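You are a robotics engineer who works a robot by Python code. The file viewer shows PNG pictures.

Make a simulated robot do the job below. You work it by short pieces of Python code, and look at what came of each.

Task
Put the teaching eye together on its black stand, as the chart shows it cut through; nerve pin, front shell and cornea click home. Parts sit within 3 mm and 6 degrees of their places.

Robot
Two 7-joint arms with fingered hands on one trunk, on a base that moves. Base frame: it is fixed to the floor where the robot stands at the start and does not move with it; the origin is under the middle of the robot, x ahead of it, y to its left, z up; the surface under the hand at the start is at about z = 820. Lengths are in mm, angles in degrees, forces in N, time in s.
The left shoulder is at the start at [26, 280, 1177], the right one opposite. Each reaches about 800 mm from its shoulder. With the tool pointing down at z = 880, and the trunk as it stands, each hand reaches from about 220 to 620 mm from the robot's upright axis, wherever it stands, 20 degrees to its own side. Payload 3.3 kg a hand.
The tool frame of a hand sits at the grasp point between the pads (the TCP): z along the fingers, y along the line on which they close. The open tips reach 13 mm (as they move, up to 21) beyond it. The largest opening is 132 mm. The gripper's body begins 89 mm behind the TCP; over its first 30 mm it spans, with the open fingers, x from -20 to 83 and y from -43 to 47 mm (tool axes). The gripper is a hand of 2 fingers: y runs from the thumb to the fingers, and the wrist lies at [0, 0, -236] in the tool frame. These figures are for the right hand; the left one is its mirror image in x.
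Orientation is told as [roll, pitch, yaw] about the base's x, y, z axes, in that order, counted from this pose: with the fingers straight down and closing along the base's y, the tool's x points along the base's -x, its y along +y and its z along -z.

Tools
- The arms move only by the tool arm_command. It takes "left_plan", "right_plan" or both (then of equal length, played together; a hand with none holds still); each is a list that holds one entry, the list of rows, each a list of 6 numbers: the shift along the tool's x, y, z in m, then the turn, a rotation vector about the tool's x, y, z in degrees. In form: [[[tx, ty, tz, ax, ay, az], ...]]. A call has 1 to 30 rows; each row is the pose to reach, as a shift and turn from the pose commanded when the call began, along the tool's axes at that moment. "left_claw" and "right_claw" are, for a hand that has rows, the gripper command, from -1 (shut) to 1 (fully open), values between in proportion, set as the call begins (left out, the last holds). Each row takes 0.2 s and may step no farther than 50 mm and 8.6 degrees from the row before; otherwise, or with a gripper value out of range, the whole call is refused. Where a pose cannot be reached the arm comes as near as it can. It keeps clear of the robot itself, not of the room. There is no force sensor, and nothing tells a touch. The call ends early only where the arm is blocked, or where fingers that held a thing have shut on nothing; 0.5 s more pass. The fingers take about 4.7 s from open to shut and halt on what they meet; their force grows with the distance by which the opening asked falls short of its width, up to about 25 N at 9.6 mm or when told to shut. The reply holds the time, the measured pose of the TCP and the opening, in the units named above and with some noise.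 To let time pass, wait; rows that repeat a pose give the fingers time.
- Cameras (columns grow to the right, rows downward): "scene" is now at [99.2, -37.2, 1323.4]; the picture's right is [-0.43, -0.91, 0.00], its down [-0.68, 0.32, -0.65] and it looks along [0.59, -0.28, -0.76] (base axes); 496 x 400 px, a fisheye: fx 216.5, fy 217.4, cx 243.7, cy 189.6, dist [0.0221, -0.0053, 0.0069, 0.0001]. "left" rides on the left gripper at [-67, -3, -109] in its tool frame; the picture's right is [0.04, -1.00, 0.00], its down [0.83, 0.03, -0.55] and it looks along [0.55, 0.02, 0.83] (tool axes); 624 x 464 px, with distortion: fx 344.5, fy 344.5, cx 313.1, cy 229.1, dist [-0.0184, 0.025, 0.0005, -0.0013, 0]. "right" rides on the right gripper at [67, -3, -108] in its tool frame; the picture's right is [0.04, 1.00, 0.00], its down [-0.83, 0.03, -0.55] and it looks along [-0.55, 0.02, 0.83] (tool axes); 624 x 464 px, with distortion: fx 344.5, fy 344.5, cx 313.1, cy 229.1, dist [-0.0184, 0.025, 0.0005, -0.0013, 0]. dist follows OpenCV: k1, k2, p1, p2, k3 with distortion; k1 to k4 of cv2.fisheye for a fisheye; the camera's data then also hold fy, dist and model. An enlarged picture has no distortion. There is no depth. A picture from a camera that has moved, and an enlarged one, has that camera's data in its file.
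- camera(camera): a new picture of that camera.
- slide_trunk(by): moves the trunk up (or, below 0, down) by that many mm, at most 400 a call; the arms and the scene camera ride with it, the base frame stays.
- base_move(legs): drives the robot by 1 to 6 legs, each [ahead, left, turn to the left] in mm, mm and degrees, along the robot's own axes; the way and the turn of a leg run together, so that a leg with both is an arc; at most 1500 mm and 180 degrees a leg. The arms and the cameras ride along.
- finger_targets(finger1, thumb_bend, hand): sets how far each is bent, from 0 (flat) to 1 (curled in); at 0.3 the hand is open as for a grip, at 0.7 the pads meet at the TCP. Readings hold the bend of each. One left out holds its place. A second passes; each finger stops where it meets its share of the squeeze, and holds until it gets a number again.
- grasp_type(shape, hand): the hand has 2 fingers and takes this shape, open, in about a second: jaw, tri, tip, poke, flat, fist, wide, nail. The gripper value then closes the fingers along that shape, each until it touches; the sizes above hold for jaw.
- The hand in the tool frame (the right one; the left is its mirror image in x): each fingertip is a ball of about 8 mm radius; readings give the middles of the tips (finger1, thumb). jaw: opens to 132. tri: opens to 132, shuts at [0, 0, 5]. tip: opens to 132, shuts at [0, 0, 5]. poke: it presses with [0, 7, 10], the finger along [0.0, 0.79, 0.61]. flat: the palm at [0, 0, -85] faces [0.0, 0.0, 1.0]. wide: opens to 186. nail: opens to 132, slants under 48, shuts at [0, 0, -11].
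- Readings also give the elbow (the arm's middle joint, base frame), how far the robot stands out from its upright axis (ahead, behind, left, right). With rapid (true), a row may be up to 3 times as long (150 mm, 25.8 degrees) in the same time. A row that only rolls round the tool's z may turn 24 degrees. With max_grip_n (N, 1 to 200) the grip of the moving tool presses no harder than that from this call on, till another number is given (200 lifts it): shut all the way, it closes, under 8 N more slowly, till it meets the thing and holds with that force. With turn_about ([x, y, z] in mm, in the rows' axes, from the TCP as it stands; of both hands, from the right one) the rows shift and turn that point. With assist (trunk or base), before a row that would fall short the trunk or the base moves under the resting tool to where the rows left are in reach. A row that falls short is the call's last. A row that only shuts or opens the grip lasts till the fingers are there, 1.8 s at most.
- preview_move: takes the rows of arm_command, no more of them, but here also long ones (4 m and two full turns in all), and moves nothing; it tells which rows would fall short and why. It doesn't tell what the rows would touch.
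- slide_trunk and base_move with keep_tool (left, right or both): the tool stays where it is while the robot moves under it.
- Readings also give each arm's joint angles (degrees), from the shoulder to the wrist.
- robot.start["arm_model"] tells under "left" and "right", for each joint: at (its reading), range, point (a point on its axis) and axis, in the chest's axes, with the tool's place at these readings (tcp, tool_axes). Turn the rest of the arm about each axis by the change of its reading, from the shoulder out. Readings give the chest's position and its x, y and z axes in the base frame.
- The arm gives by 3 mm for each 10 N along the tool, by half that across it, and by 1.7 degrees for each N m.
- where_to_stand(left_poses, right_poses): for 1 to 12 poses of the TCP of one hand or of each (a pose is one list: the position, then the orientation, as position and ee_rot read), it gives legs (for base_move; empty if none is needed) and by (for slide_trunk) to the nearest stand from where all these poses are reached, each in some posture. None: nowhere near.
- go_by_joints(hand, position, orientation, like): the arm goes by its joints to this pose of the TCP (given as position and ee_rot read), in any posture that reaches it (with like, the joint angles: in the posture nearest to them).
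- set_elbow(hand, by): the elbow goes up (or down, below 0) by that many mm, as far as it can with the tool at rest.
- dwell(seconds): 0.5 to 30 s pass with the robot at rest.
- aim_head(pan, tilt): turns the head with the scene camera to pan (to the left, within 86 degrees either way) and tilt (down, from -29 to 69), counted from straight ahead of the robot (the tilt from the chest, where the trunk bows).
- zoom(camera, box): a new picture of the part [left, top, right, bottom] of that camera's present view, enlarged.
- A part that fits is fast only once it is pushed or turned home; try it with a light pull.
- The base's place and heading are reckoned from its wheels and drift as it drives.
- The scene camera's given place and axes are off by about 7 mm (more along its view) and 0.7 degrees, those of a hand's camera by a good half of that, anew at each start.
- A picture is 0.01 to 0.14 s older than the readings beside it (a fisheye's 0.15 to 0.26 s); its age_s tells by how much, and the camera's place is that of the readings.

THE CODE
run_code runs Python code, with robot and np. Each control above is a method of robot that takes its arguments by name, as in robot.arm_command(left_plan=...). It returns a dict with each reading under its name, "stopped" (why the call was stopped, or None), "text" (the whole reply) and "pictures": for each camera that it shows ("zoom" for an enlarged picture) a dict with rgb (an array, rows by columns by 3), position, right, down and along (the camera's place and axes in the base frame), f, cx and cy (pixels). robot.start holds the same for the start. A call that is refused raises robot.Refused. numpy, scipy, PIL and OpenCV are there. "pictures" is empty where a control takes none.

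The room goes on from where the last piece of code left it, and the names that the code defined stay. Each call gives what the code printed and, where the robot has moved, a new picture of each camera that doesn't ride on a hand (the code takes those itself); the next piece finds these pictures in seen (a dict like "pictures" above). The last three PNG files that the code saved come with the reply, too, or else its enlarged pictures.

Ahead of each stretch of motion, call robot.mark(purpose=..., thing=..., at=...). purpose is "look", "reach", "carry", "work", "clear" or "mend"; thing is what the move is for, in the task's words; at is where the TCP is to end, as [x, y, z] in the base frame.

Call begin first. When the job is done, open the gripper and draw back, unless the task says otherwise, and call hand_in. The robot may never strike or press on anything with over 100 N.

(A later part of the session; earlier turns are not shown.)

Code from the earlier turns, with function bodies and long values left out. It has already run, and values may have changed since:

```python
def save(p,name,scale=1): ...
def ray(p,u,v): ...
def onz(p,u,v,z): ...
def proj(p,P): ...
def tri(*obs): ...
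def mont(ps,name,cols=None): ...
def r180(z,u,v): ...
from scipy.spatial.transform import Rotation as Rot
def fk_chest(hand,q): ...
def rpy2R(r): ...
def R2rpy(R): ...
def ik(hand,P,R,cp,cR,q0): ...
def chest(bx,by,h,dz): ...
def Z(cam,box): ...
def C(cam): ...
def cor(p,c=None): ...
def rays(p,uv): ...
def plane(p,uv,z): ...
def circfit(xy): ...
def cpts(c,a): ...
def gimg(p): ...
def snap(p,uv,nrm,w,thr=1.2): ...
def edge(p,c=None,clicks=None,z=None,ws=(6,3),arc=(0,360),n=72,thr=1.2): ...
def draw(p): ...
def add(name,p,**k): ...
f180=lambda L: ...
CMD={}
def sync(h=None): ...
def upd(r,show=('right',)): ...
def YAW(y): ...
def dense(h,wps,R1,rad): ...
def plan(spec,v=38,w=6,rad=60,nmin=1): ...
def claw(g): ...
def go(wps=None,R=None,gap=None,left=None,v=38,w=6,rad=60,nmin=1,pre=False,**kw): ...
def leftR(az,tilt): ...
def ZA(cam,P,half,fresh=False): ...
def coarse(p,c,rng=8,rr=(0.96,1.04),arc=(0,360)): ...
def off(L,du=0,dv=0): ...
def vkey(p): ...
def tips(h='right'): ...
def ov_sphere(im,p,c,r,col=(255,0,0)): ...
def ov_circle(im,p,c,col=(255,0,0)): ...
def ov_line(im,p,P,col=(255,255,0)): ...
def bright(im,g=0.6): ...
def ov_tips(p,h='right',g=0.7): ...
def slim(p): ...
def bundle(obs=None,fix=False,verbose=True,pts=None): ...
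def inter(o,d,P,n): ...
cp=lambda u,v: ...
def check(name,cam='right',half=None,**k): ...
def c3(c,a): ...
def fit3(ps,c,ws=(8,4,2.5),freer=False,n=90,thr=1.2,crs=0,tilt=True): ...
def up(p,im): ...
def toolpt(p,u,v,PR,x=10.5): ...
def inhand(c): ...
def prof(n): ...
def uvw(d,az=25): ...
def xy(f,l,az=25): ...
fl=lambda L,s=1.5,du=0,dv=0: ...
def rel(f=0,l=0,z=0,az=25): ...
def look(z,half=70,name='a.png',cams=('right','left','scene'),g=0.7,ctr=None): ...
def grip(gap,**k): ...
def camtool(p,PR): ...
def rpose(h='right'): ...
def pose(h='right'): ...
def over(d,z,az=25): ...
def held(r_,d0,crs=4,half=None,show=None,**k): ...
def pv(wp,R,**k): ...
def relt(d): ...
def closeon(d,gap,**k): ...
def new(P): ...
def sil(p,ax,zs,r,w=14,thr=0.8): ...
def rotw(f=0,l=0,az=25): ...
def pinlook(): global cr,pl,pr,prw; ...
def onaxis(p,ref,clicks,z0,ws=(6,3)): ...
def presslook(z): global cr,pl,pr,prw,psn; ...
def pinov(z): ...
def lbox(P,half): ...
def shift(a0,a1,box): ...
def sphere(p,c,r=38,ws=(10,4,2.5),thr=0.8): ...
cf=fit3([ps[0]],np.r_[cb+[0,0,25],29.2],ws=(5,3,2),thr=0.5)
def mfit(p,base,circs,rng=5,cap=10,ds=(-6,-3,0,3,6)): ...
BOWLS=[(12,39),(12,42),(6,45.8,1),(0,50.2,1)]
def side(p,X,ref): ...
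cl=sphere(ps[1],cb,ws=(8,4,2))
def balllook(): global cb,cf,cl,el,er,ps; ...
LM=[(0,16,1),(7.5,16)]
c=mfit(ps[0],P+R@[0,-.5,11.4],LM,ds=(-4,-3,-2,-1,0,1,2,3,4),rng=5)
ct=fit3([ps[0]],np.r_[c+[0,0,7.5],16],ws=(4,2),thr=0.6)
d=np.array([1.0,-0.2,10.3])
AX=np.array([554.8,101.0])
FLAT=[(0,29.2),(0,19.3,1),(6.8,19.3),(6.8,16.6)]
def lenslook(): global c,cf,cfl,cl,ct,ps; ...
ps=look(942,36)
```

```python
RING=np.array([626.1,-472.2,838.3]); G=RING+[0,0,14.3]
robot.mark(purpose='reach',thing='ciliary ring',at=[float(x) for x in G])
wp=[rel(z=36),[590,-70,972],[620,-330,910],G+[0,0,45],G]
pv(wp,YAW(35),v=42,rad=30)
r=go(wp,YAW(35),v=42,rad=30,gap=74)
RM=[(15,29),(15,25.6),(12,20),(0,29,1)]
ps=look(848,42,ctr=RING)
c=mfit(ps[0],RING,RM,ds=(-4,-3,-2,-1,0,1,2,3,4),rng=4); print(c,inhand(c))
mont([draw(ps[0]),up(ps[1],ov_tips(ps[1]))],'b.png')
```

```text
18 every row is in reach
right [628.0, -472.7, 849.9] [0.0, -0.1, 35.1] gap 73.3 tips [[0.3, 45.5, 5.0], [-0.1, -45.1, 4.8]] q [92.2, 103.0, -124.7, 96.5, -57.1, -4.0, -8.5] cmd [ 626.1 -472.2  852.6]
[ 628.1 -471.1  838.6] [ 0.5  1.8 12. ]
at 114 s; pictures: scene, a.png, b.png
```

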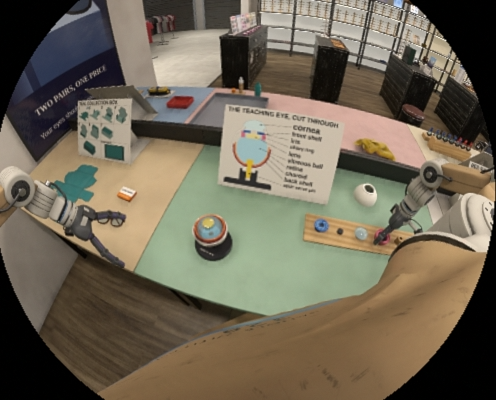

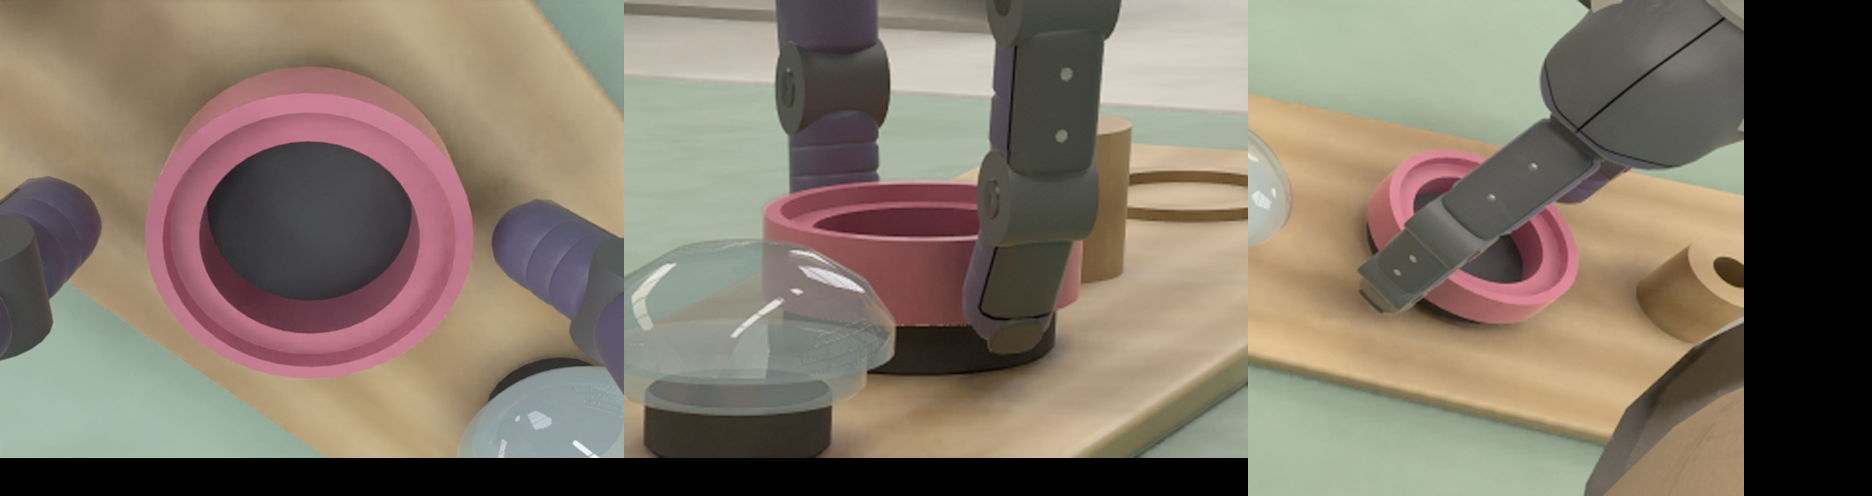

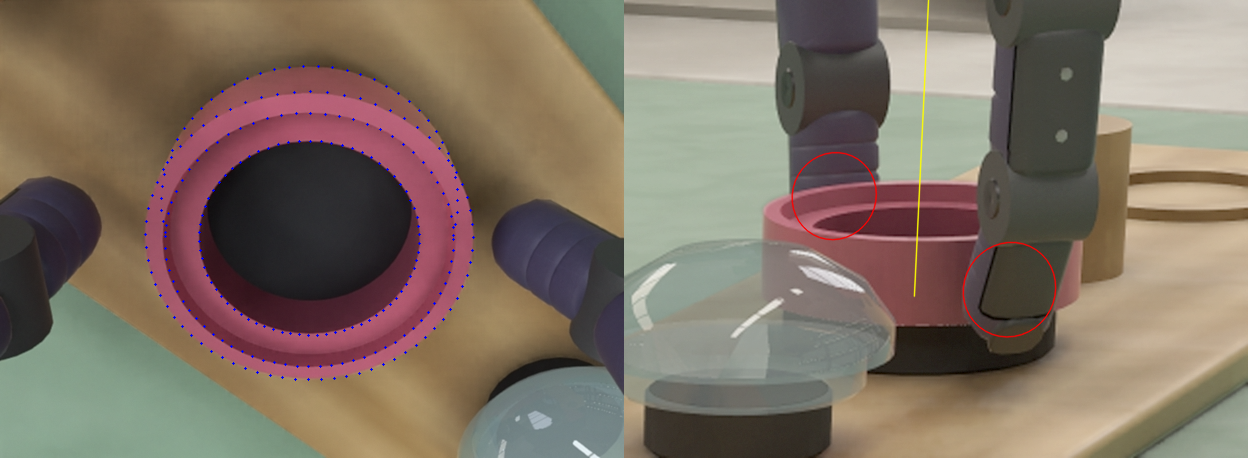

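```python
closeon([-0.1,1.4,-0.8],52,n=4)
ps=look(848,42,ctr=RING)
P,R=pose()
c=mfit(ps[0],P+R@[0,-.5,14],RM,ds=(-4,-3,-2,-1,0,1,2,3,4),rng=5); print(c,inhand(c))
ct=fit3([ps[0]],np.r_[c+[0,0,12],20],ws=(4,2)); print(inhand(ct))
```

```text
right [627.8, -470.0, 851.7] [0.0, -0.1, 35.1] gap 52.1 tips [[0.2, 33.4, 4.7], [0.2, -35.2, 4.6]] q [92.2, 103.2, -124.3, 97.1, -57.5, -4.2, -8.2] cmd [ 625.4 -471.   853.4]
[ 627.7 -472.4  840.8] [ 1.3 -1.5 12.5]
fit [ 628.1 -472.   851.7   20.    -0.1    0.1] [('right', 90, 0.05)]
[ 0.8 -1.3  1.6]
at 116 s; pictures: scene, a.png
```

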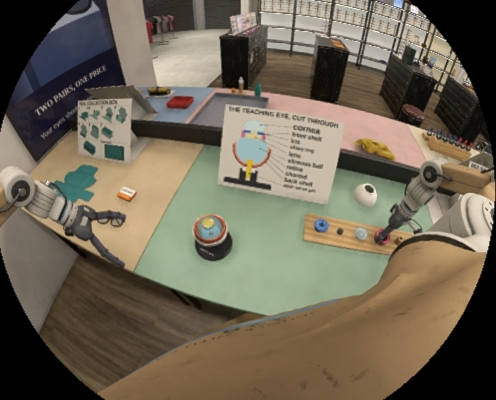

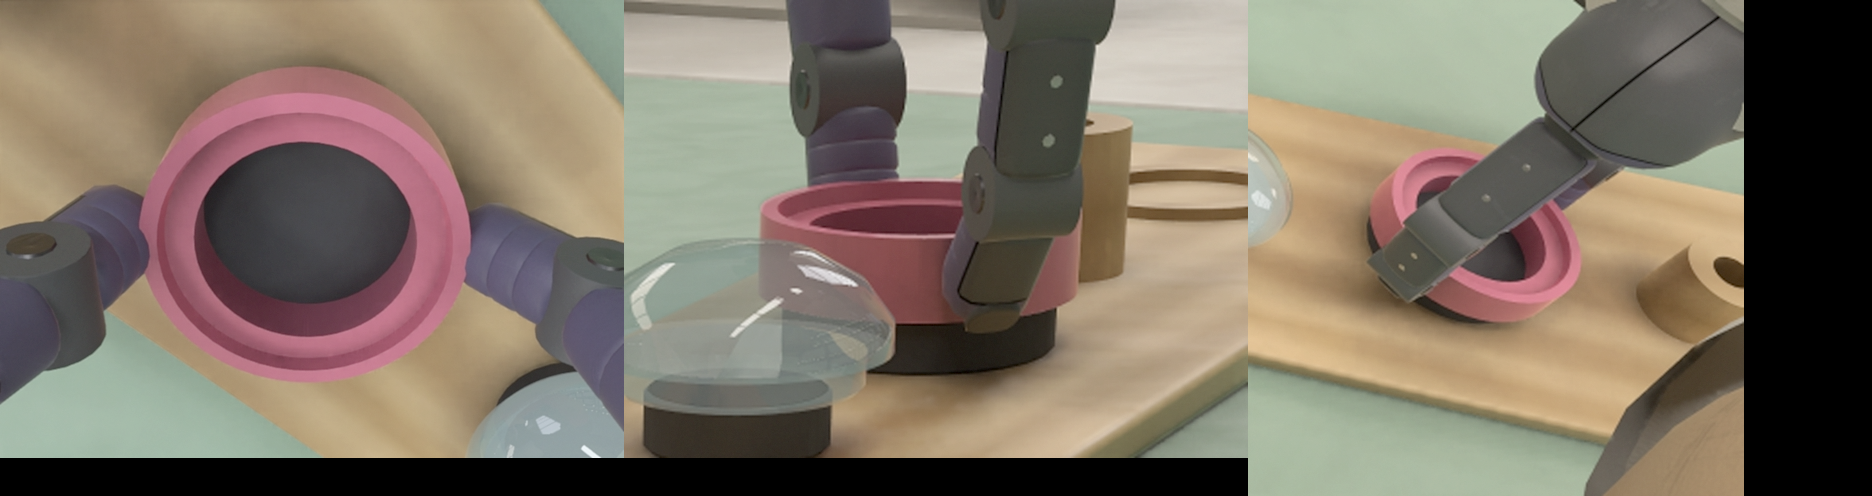

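```python
def go2(wps,R,tail=14,gap=None,v=40,rad=30,**kw):
    "flowing path that slows down over its last `tail` mm of straight descent"
    P0,Ra=CMD['right']; D,s,rv=dense('right',wps,R,rad); L=s[-1]
    end=np.array([1.5,0.85,0.5,0.28,0.15,0.07])*tail; beg=np.array([0.35,0.7])*v
    n=int(np.ceil((L-end.sum()-beg.sum())/v)); st=np.r_[beg,np.full(n,(L-end.sum()-beg.sum())/n),end]; rows=[]
    for t in np.cumsum(st):
        P=np.array([np.interp(t,s,D[:,k]) for k in range(3)])
        rows.append([float(x) for x in np.r_[Ra.T@(P-P0)/1000,np.degrees(rv*min(1,t/(L-tail)))]])
    t=robot.preview_move(right_plan=[rows])['text']
    if not t.startswith('every row'): print(t); raise RuntimeError('not in reach')
    if gap is not None: kw['right_claw']=claw(gap)
    r=robot.arm_command(right_plan=[rows],**kw); CMD['right']=(D[-1].copy(),Ra@Rot.from_rotvec(rv).as_matrix()); return upd(r)
d=np.array([0.8,-1.3,13.6]); AX=np.array([555.6,100.6])
robot.mark(purpose='carry',thing='ciliary ring',at=[float(x) for x in over(d,950.5)])
r=go2([rel(z=55),[610,-300,925],[585,-40,990],over(d,1000),over(d,965)],YAW(25))
def ringlook():
    global ps,c,ct,cf,cfl,cl
    P,R=pose(); ps=look(945,40)
    ct=fit3([ps[0]],np.r_[P+R@(d-[0,0,12]),20],ws=(6,3,2)); print(inhand(ct))
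    pw=ZA('right',np.r_[AX,920],62); er=mfit(pw,np.r_[AX,912.3],BOWLS,ds=(-3,-2,-1,0,1,2,3))
    cf=er+xy(0.8,0.6)+[0,0,24.7]
    pw=ZA('left',np.r_[AX,920],62); el=mfit(pw,np.r_[AX,912.3],BOWLS,ds=(0,)); cfl=el+xy(0.8,0.6)+[0,0,24.7]
    cl=mfit(ps[1],ct[:3]-[0,0,12],RM,ds=(0,),rng=3)
    print('l',side(ps[0],ct,cf[:3]),'f',side(ps[1],cl,cfl[:3]),uvw(ct[:2]-cf[:2]),'h',ct[2]-12-cf[2],cl[2]-cfl[2])
    ims=[]
    for p,k in ((ps[0],cf),(ps[1],cfl)):
        im=draw(p); ov_circle(im,p,[*k,19.3]); ims.append(up(p,im))
    mont(ims,'b.png')
ringlook()
```

```text
right [553.9, 101.3, 965.0] [0.0, 0.0, 25.4] gap 53.3 tips [[-0.1, 33.0, 4.8], [0.4, -35.4, 3.5]] q [102.1, 2.3, -113.0, 82.4, -69.0, 14.2, 89.3] cmd [555.8 102.1 965. ]
fit [555.3  99.3 964.9  20.   -0.2  -0.1] [('right', 87, 0.1)]
[ 1.  -1.2  1.6]
l 0.12483961583251482 f 0.02265894458111985 [0.  0.1] h 15.896276284019791 14.8905476953272
at 121 s; pictures: scene, a.png, b.png
```

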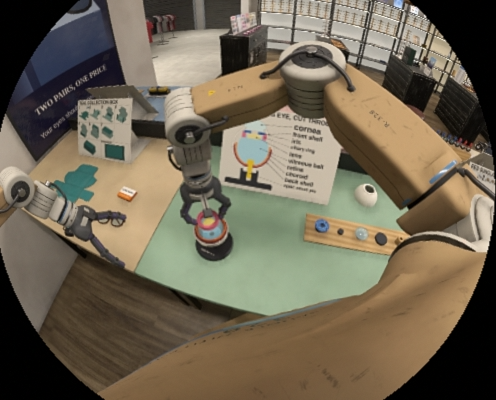

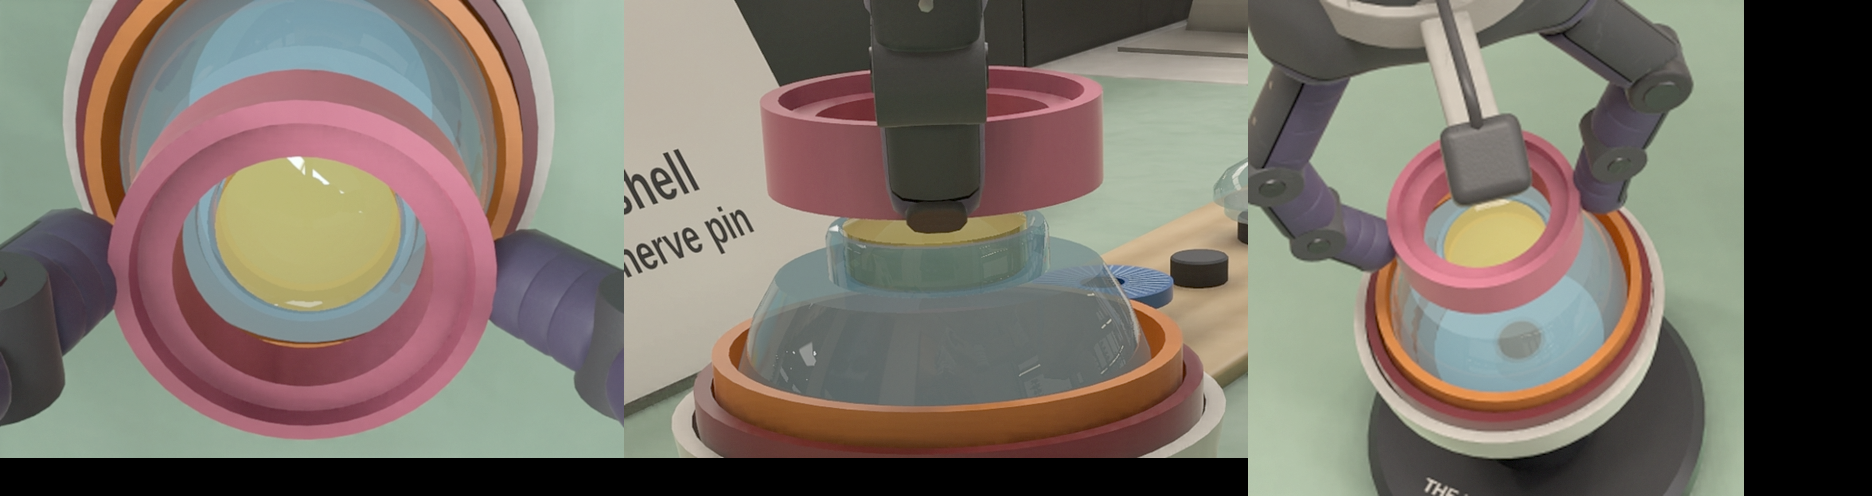

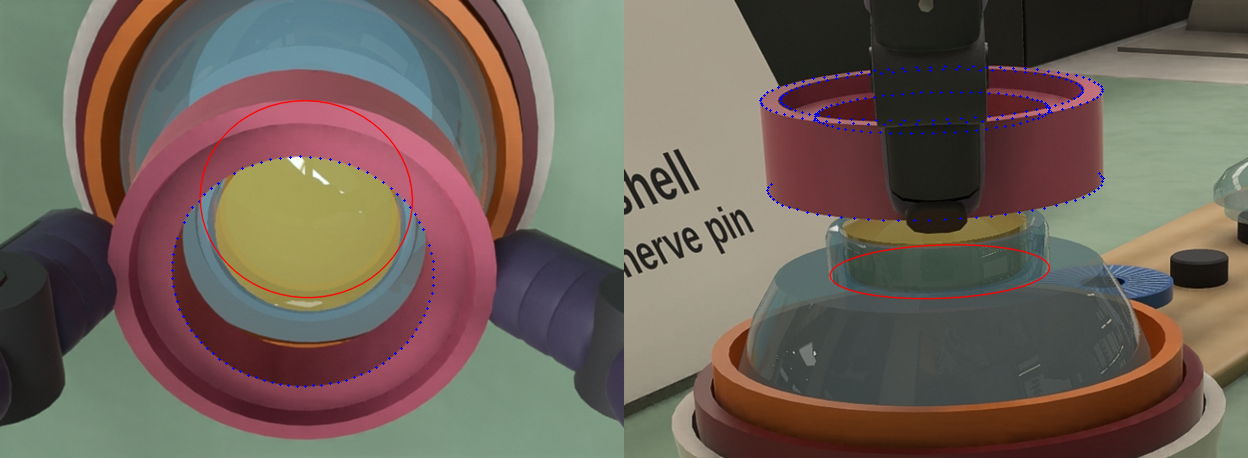

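```python
r=go([rel(0,0,-14.7)],v=3.5)
ringlook()
```

```text
right [555.8, 101.6, 949.4] [0.0, 0.1, 25.3] gap 53.3 tips [[-0.1, 33.0, 4.8], [0.4, -35.4, 3.5]] q [100.1, 2.0, -113.9, 81.4, -67.9, 12.8, 88.7] cmd [555.8 102.1 950.3]
fit [556.7 100.1 950.   20.   -0.4   0.7] [('right', 86, 0.07)]
[ 0.9 -1.2  1.4]
l -0.35261618667936895 f 0.22044455939181376 [ 0.3 -0.4] h 0.11866964803493829 0.1585435236813737
at 123 s; pictures: scene, a.png, b.png
```

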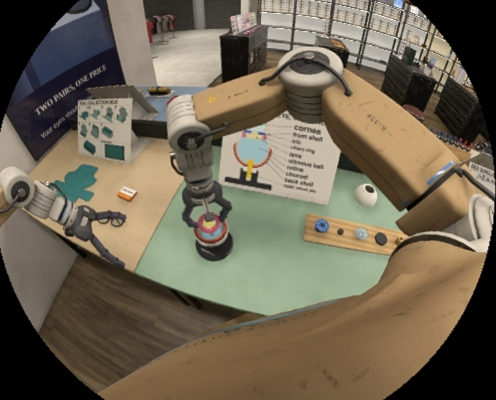

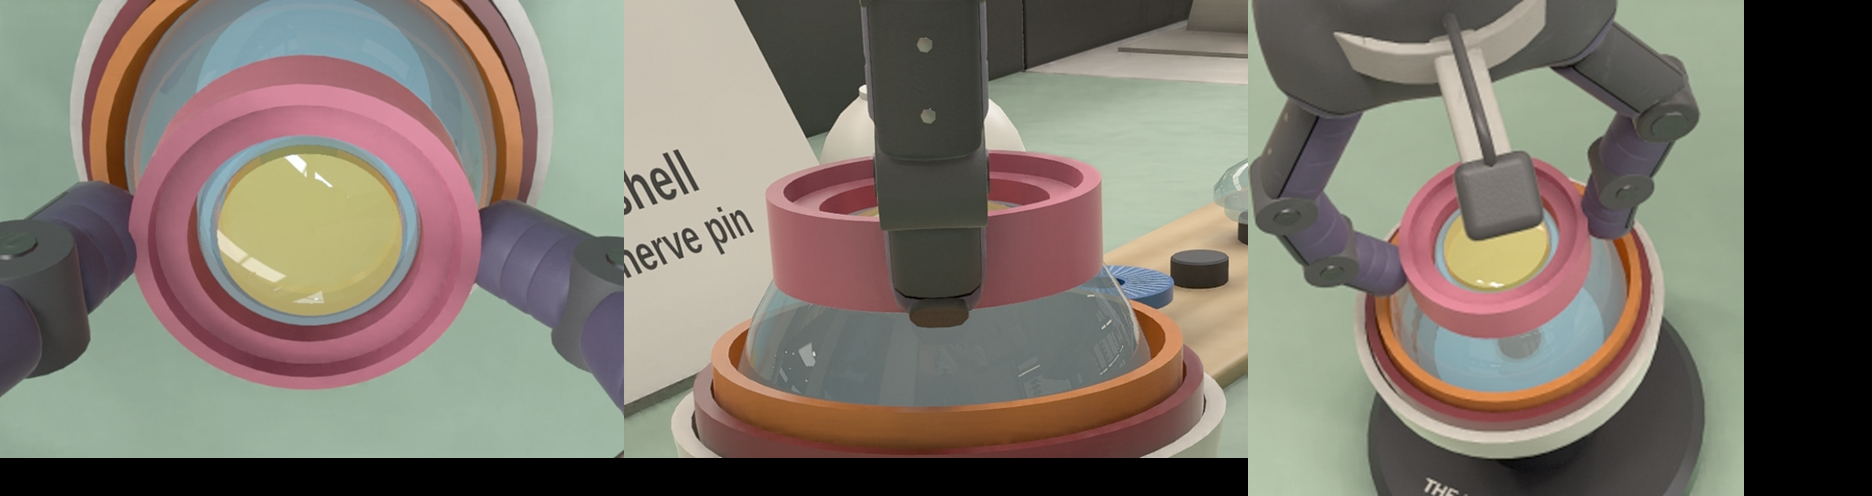

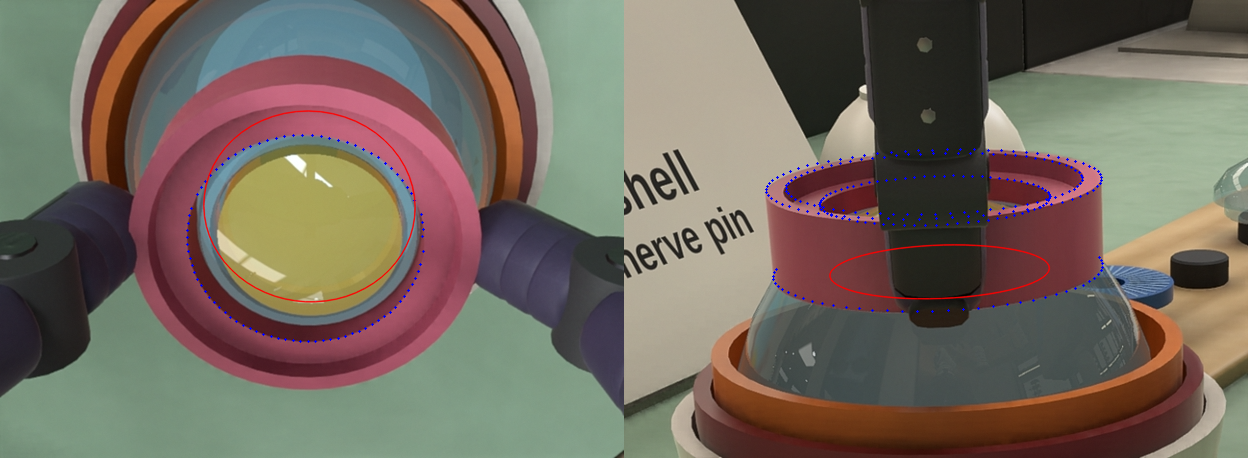

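```python
robot.mark(purpose='clear',thing='ciliary ring',at=[556,102,985])
grip(68)
IRIS=np.array([657.2,-244,838.4]); G=IRIS+[0,0,9.2]
robot.mark(purpose='reach',thing='iris',at=[float(x) for x in G])
r=go2([rel(z=48),[595,-40,985],G+[0,0,55],G],YAW(25),rad=25)
IM=[(5.5,25),(5.5,7.9),(0,25,1)]
ps=look(842,40,ctr=IRIS)
c=mfit(ps[0],IRIS,IM,ds=(-4,-3,-2,-1,0,1,2,3,4),rng=4); print(c,inhand(c))
ct=fit3([ps[0]],np.r_[c+[0,0,5.5],25],ws=(4,2)); print(inhand(ct))
pw=look(940,55,name='c.png',cams=('left','scene'))
for p in pw:
    e=mfit(p,np.r_[AX,912.3],BOWLS,ds=(0,)); k=fit3([p],np.r_[AX,952,25.6],ws=(4,2),crs=2); print(side(p,k,e),k[2]-e[2])
mont([draw(ps[0]),up(ps[1],ov_tips(ps[1]))],'b.png')
```

```text
right [556.0, 101.4, 949.5] [0.0, 0.1, 25.3] gap 67.5 tips [[0.3, 41.7, 5.4], [-0.1, -42.0, 5.0]] q [100.1, 2.1, -113.9, 81.4, -67.9, 12.8, 88.7] cmd [555.8 102.1 950.3]
right [658.2, -243.9, 846.9] [0.1, 0.1, 25.3] gap 67.5 tips [[0.3, 41.7, 5.4], [0.9, -42.6, 4.2]] q [89.7, 66.0, -123.4, 105.7, -56.8, -9.1, 46.0] cmd [ 657.2 -244.   847.6]
[ 658.  -244.6  838.7] [0.1 1.4 8.9]
fit [ 658.1 -244.5  844.    25.    -0.3    0.1] [('right', 90, 0.11)]
[0.  1.4 3.6]
fit [553.  104.8 952.1  25.6  -0.5   0.6] [('left', 84, 0.05)]
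1.169479142390722 40.76842368821701
fit [552.6  99.2 958.1  25.6  -0.5   0.2] [('scene', 90, 0.08)]
0.2526337564227151 46.04477029840757
at 128 s; pictures: scene, a.png, c.png, b.png
```

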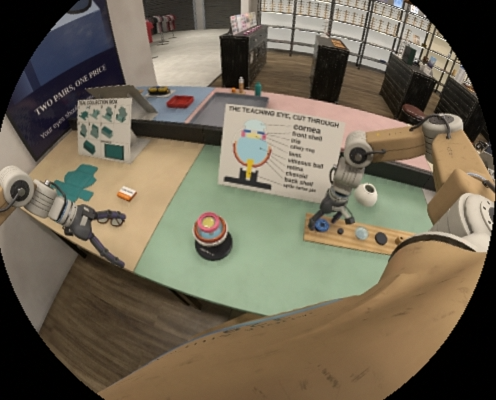

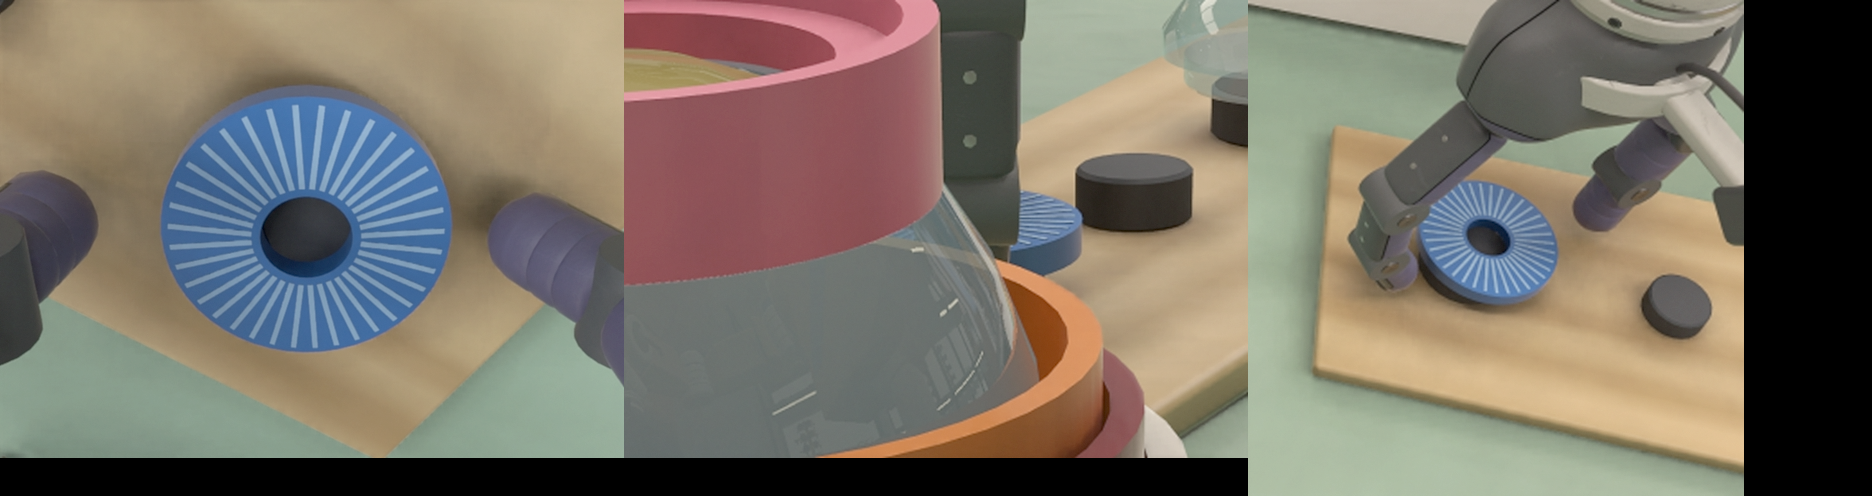

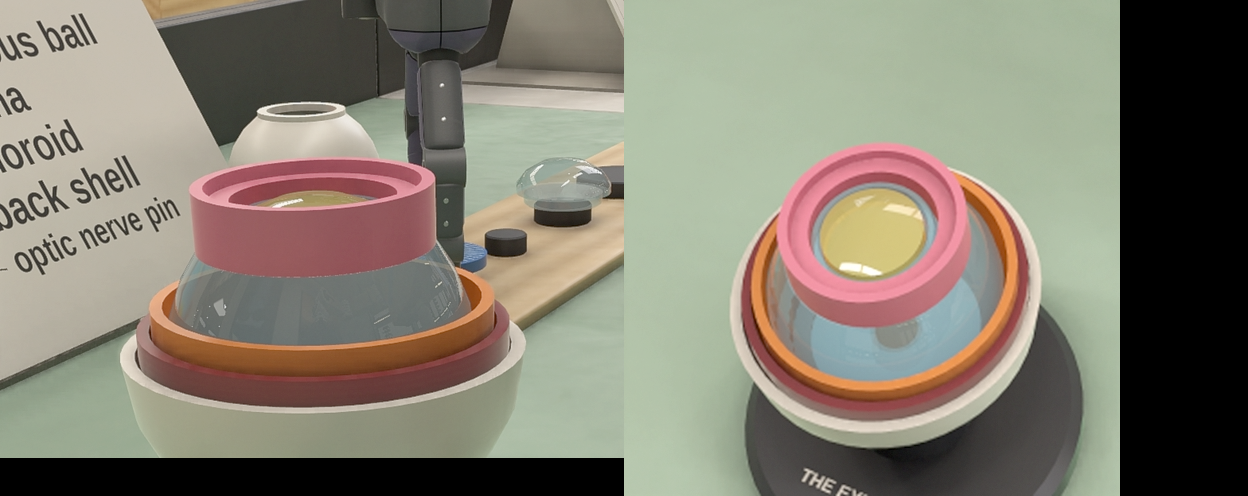

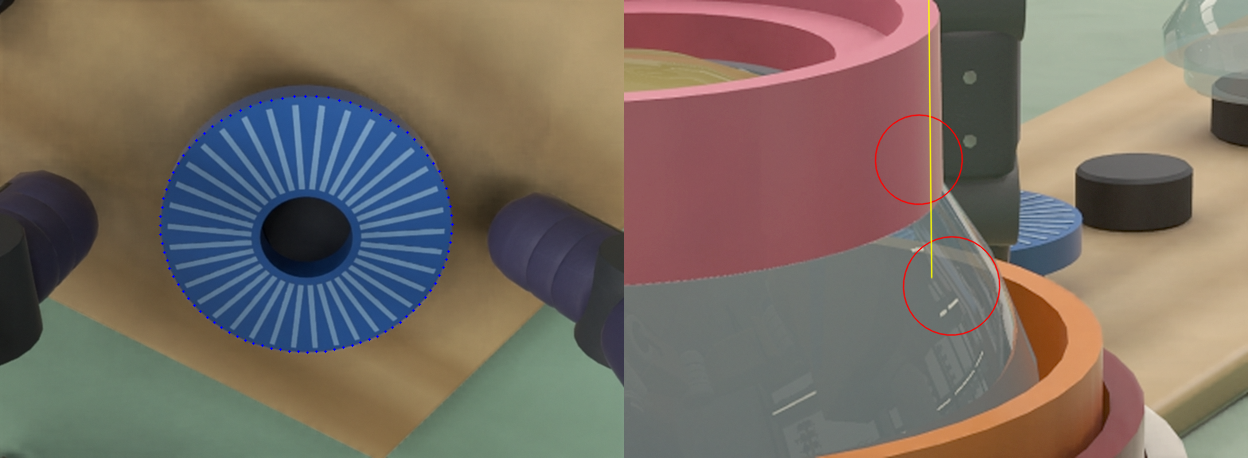

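```python
closeon([0.3,1.9,0.5],46,n=4)
ps=look(842,40,ctr=IRIS,cams=('right','scene'))
P,R=pose()
c=mfit(ps[0],P+R@[0,-.5,8.5],IM,ds=(-4,-3,-2,-1,0,1,2,3,4),rng=5); print(c,inhand(c))
ct=fit3([ps[0]],np.r_[c+[0,0,5.5],25],ws=(4,2)); print(inhand(ct))
```

```text
right [657.0, -242.2, 847.3] [0.1, 0.1, 25.3] gap 46.1 tips [[0.7, 29.7, 5.4], [-0.2, -32.0, 4.3]] q [89.7, 65.8, -123.3, 105.9, -57.0, -9.2, 46.4] cmd [ 656.1 -242.4  847.1]
[ 657.7 -245.3  838.5] [-0.4 -1.   9.5]
fit [ 657.7 -245.3  844.2   25.    -0.1    0.4] [('right', 79, 0.14)]
[-0.3 -1.   3.8]
at 130 s; pictures: scene, a.png
```

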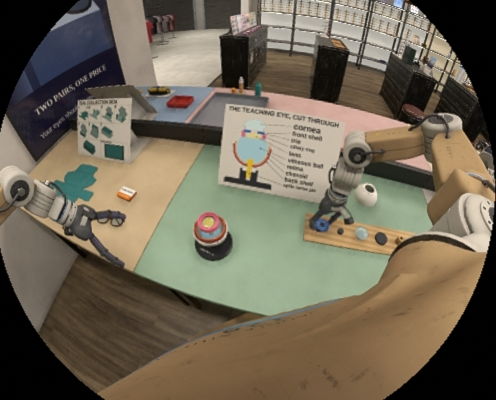

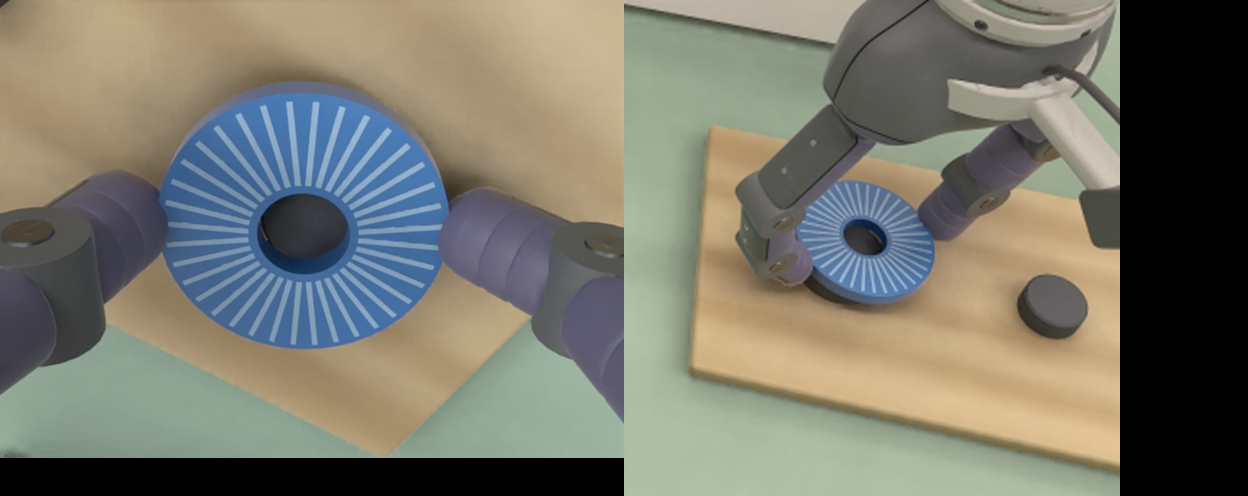

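```python
d=np.array([-0.3,-1.0,9.4]); AX=np.array([555.8,100.5])
robot.mark(purpose='carry',thing='iris',at=[float(x) for x in over(d,964)])
r=go2([rel(z=50),[595,-40,995],over(d,1005),over(d,970.5)],YAW(25),v=36)
def irislook():
    global ps,c,ct,cf,cfl,cl
    P,R=pose(); ps=look(953,36)
    ct=fit3([ps[0]],np.r_[P+R@(d-[0,0,5.6]),25],ws=(6,3,2),crs=2); print(inhand(ct))
    pw=ZA('right',np.r_[AX,920],62); er=mfit(pw,np.r_[AX,912.3],BOWLS,ds=(-3,-2,-1,0,1,2,3))
    cf=mfit(ps[0],er+xy(1,0.3)+[0,0,24.9],[(15,29,1),(15,25.6,1),(0,29,1)],ds=(0,),rng=1.2); print('ring vs bowls',uvw(cf[:2]-er[:2]))
    cfl=mfit(ps[1],np.r_[AX,937],RM,ds=(0,),rng=3)
    cl=mfit(ps[1],ct[:3]-[0,0,5.6],IM,ds=(0,),rng=3)
    print('l',side(ps[0],ct,cf[:3]),'f',side(ps[1],cl,cfl[:3]),uvw(ct[:2]-cf[:2]),'h over ring top',ct[2]-5.6-cf[2]-15,cl[2]-cfl[2]-15)
    mont([up(p,draw(p)) for p in ps[:2]],'b.png')
irislook()
```

```text
right [555.5, 99.9, 970.7] [0.0, 0.1, 25.3] gap 45.7 tips [[-0.2, 30.6, 4.7], [0.4, -31.6, 4.6]] q [102.6, 2.7, -112.4, 83.2, -69.6, 14.4, 89.6] cmd [555.1 101.3 970.5]
fit [556.   99.1 966.9  25.   -0.1   0.6] [('right', 81, 0.14)]
[-0.3 -0.8  4.4]
ring vs bowls [1.  0.5]
l 0.12251589563673278 f -0.6075835818705277 [-0.5  0.1] h over ring top 8.638816955313018 9.01346270101567
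at 134 s; pictures: scene, a.png, b.png
```

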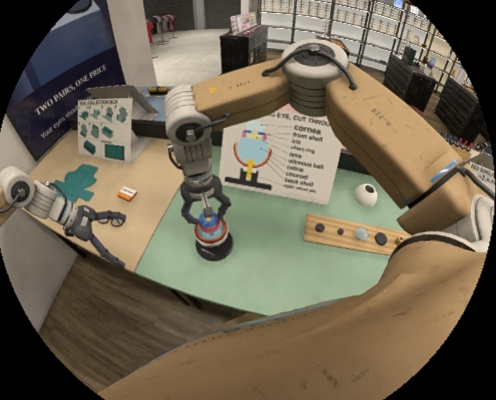

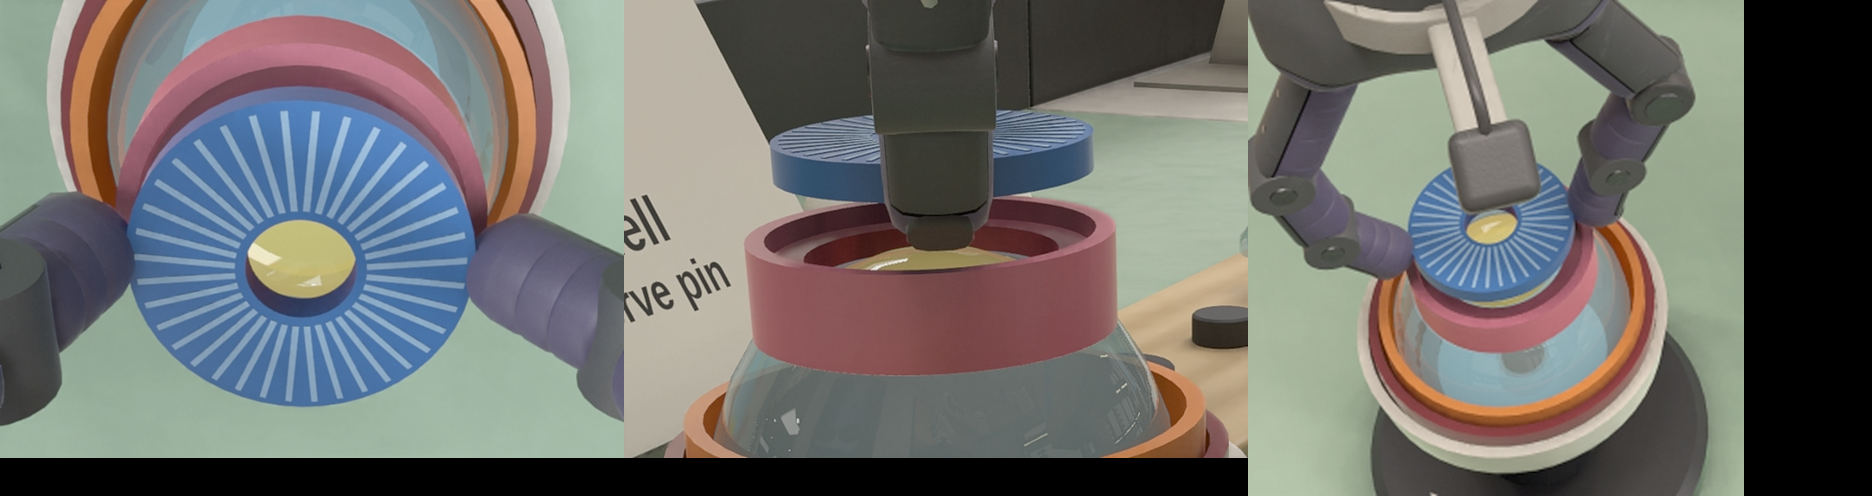

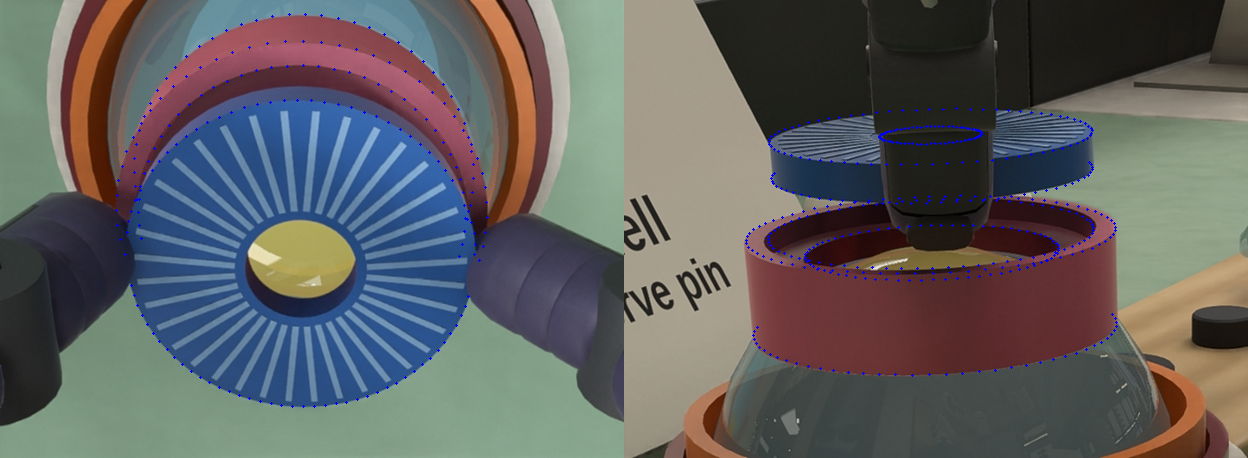

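```python
d=np.array([-0.3,-0.8,10.0])
r=go([rel(0.5,0.05,-6.2)],v=2.2)
irislook()
```

```text
right [554.7, 100.2, 964.1] [0.0, 0.1, 25.3] gap 45.7 tips [[-0.2, 30.6, 4.7], [0.4, -31.6, 4.6]] q [101.8, 2.5, -112.8, 82.6, -69.2, 13.9, 89.3] cmd [555.5 101.5 964.3]
fit [555.  100.6 961.3  25.   -0.1   0.8] [('right', 78, 0.1)]
[-0.3 -0.8  4.5]
ring vs bowls [1.3 0.1]
l 0.2818856976533243 f -0.8517933667868959 [-0.1  0.3] h over ring top 2.1856319129441317 3.5131793861788765
at 135 s; pictures: scene, a.png, b.png
```

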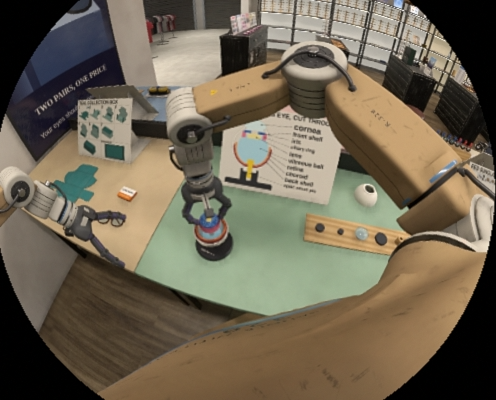

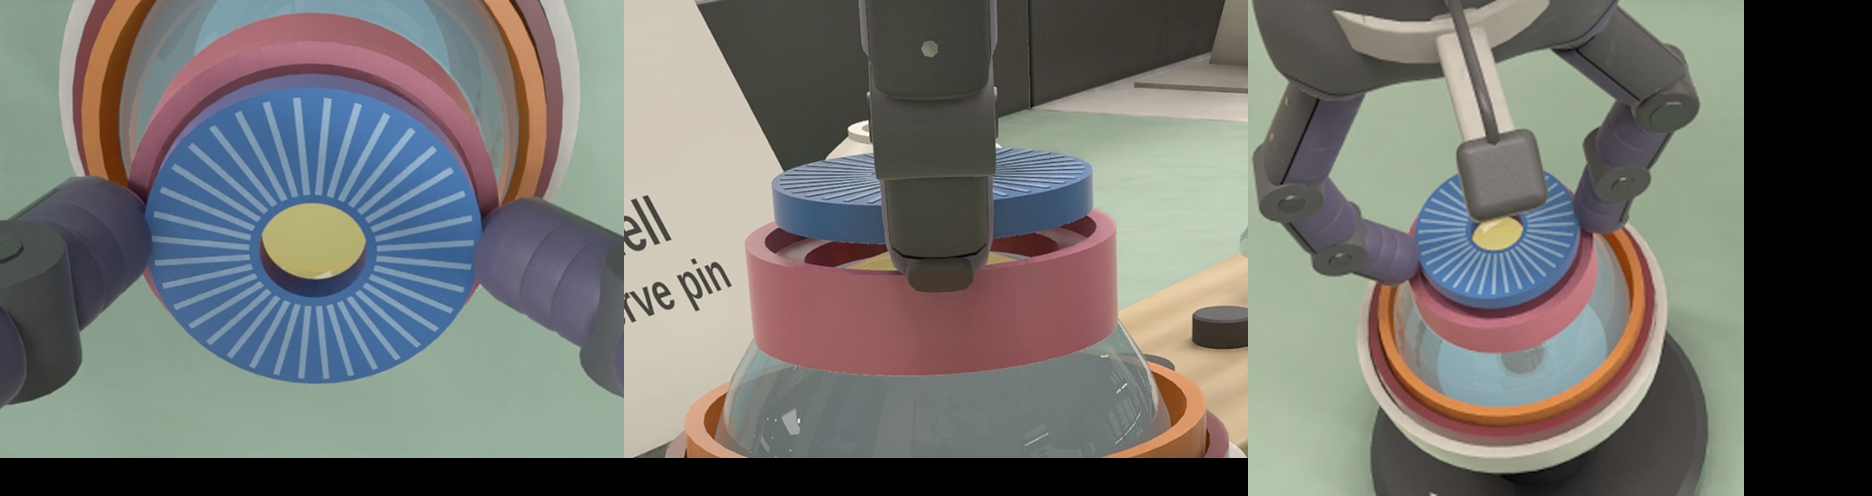

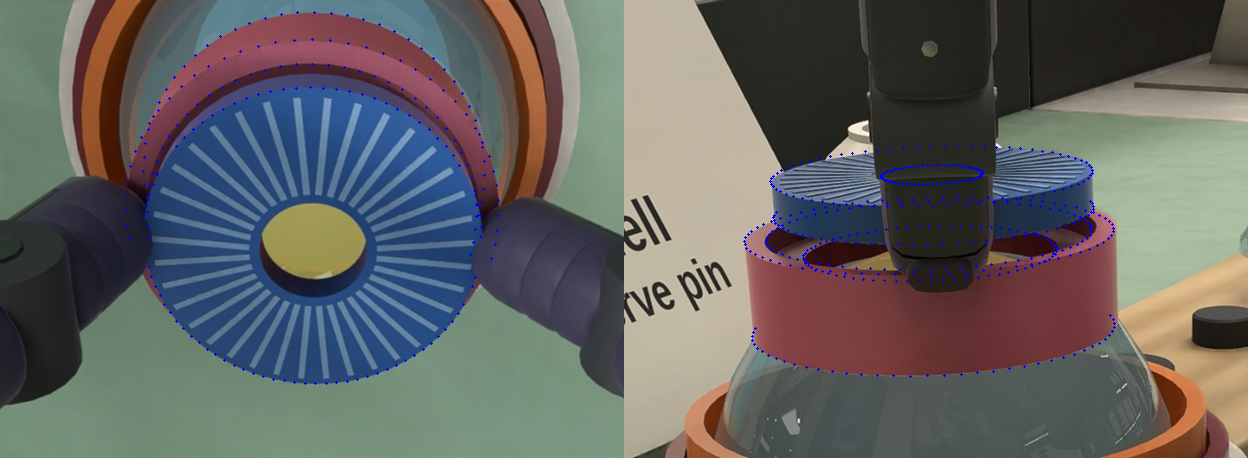

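```python
robot.mark(purpose='clear',thing='iris',at=[556,101,995])
closeon([-0.3,-0.1,0.2],60,n=2)
ps=look(948,40)
for p in ps[:2]:
    pw=ZA(p['cam'],np.r_[AX,920],62); e=mfit(pw,np.r_[AX,912.3],BOWLS,ds=(-2,-1,0,1,2))
    k=fit3([p],np.r_[AX,954.7,25],ws=(5,3,2),crs=3); print(side(p,k,e),k[2]-e[2])
```

```text
right [554.7, 100.3, 964.4] [0.0, 0.1, 25.3] gap 59.3 tips [[-0.2, 37.5, 4.8], [-0.1, -38.9, 6.1]] q [101.9, 2.5, -112.7, 82.7, -69.2, 13.9, 89.3] cmd [555.9 101.6 964.1]
fit [555.5 100.6 955.   25.   -0.8   0.9] [('right', 85, 0.13)]
0.24733734343701866 41.641686164280145
fit [557.2 100.  954.6  25.   -0.6   0.5] [('left', 68, 0.08)]
1.0343981524848298 41.74851328399541
at 137 s; pictures: scene, a.png
```

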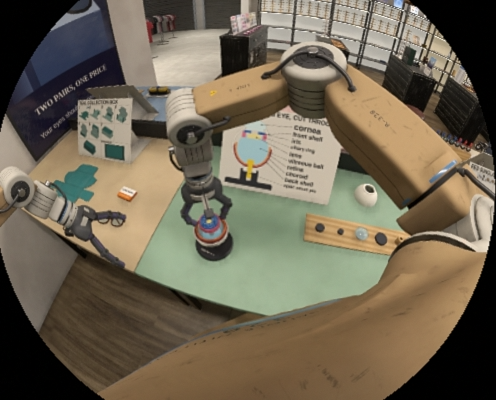

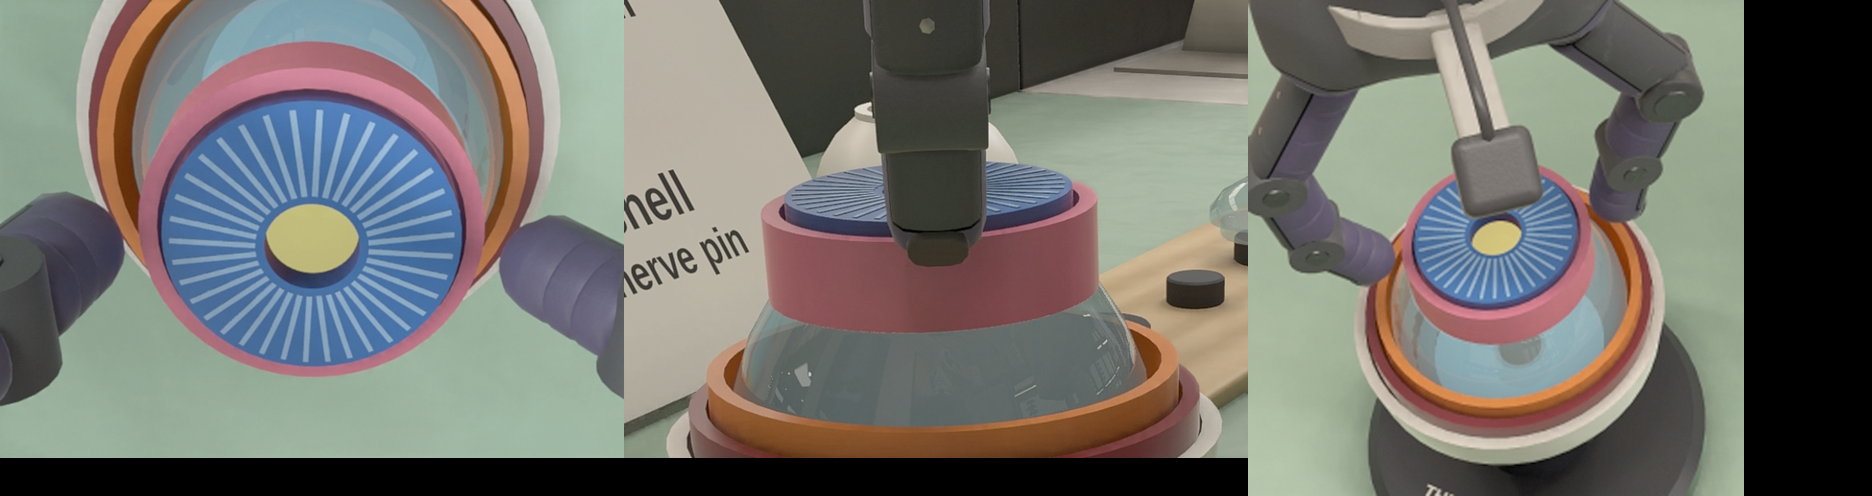

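```python
FR=np.array([825.4,-452,820.3]); G=FR+[0,0,20.8]+xy(0,2.5,20)
robot.mark(purpose='reach',thing='front shell',at=[float(x) for x in G])
r=go2([rel(z=38),[610,-80,985],[720,-350,925],G+[0,0,70],G],YAW(20),rad=28,gap=120,v=42)
FM=[(51.2,21.7),(51.2,27.5),(0,50,1)]
ps=look(845,66,ctr=FR)
c=mfit(ps[0],FR,FM,ds=(-4,-3,-2,-1,0,1,2,3,4),rng=5); print(c,inhand(c))
ct=fit3([ps[0]],np.r_[c+[0,0,51.2],21.75],ws=(4,2)); print(inhand(ct))
mont([draw(ps[0]),ov_tips(ps[2])],'b.png')
```

```text
right [828.0, -451.3, 840.6] [0.1, 0.1, 20.3] gap 120.1 tips [[0.2, 68.4, 5.7], [0.4, -67.8, 4.7]] q [67.1, 50.9, -146.6, 14.4, -27.2, 57.6, 23.2] cmd [ 824.5 -449.7  841.1]
[ 825.6 -450.4  820.9] [ 2.2  2.7 19.6]
fit [ 825.1 -451.1  872.6   21.8   -0.     0.1] [('right', 87, 0.1)]
[  3.    2.3 -32.1]
at 142 s; pictures: scene, a.png, b.png
```

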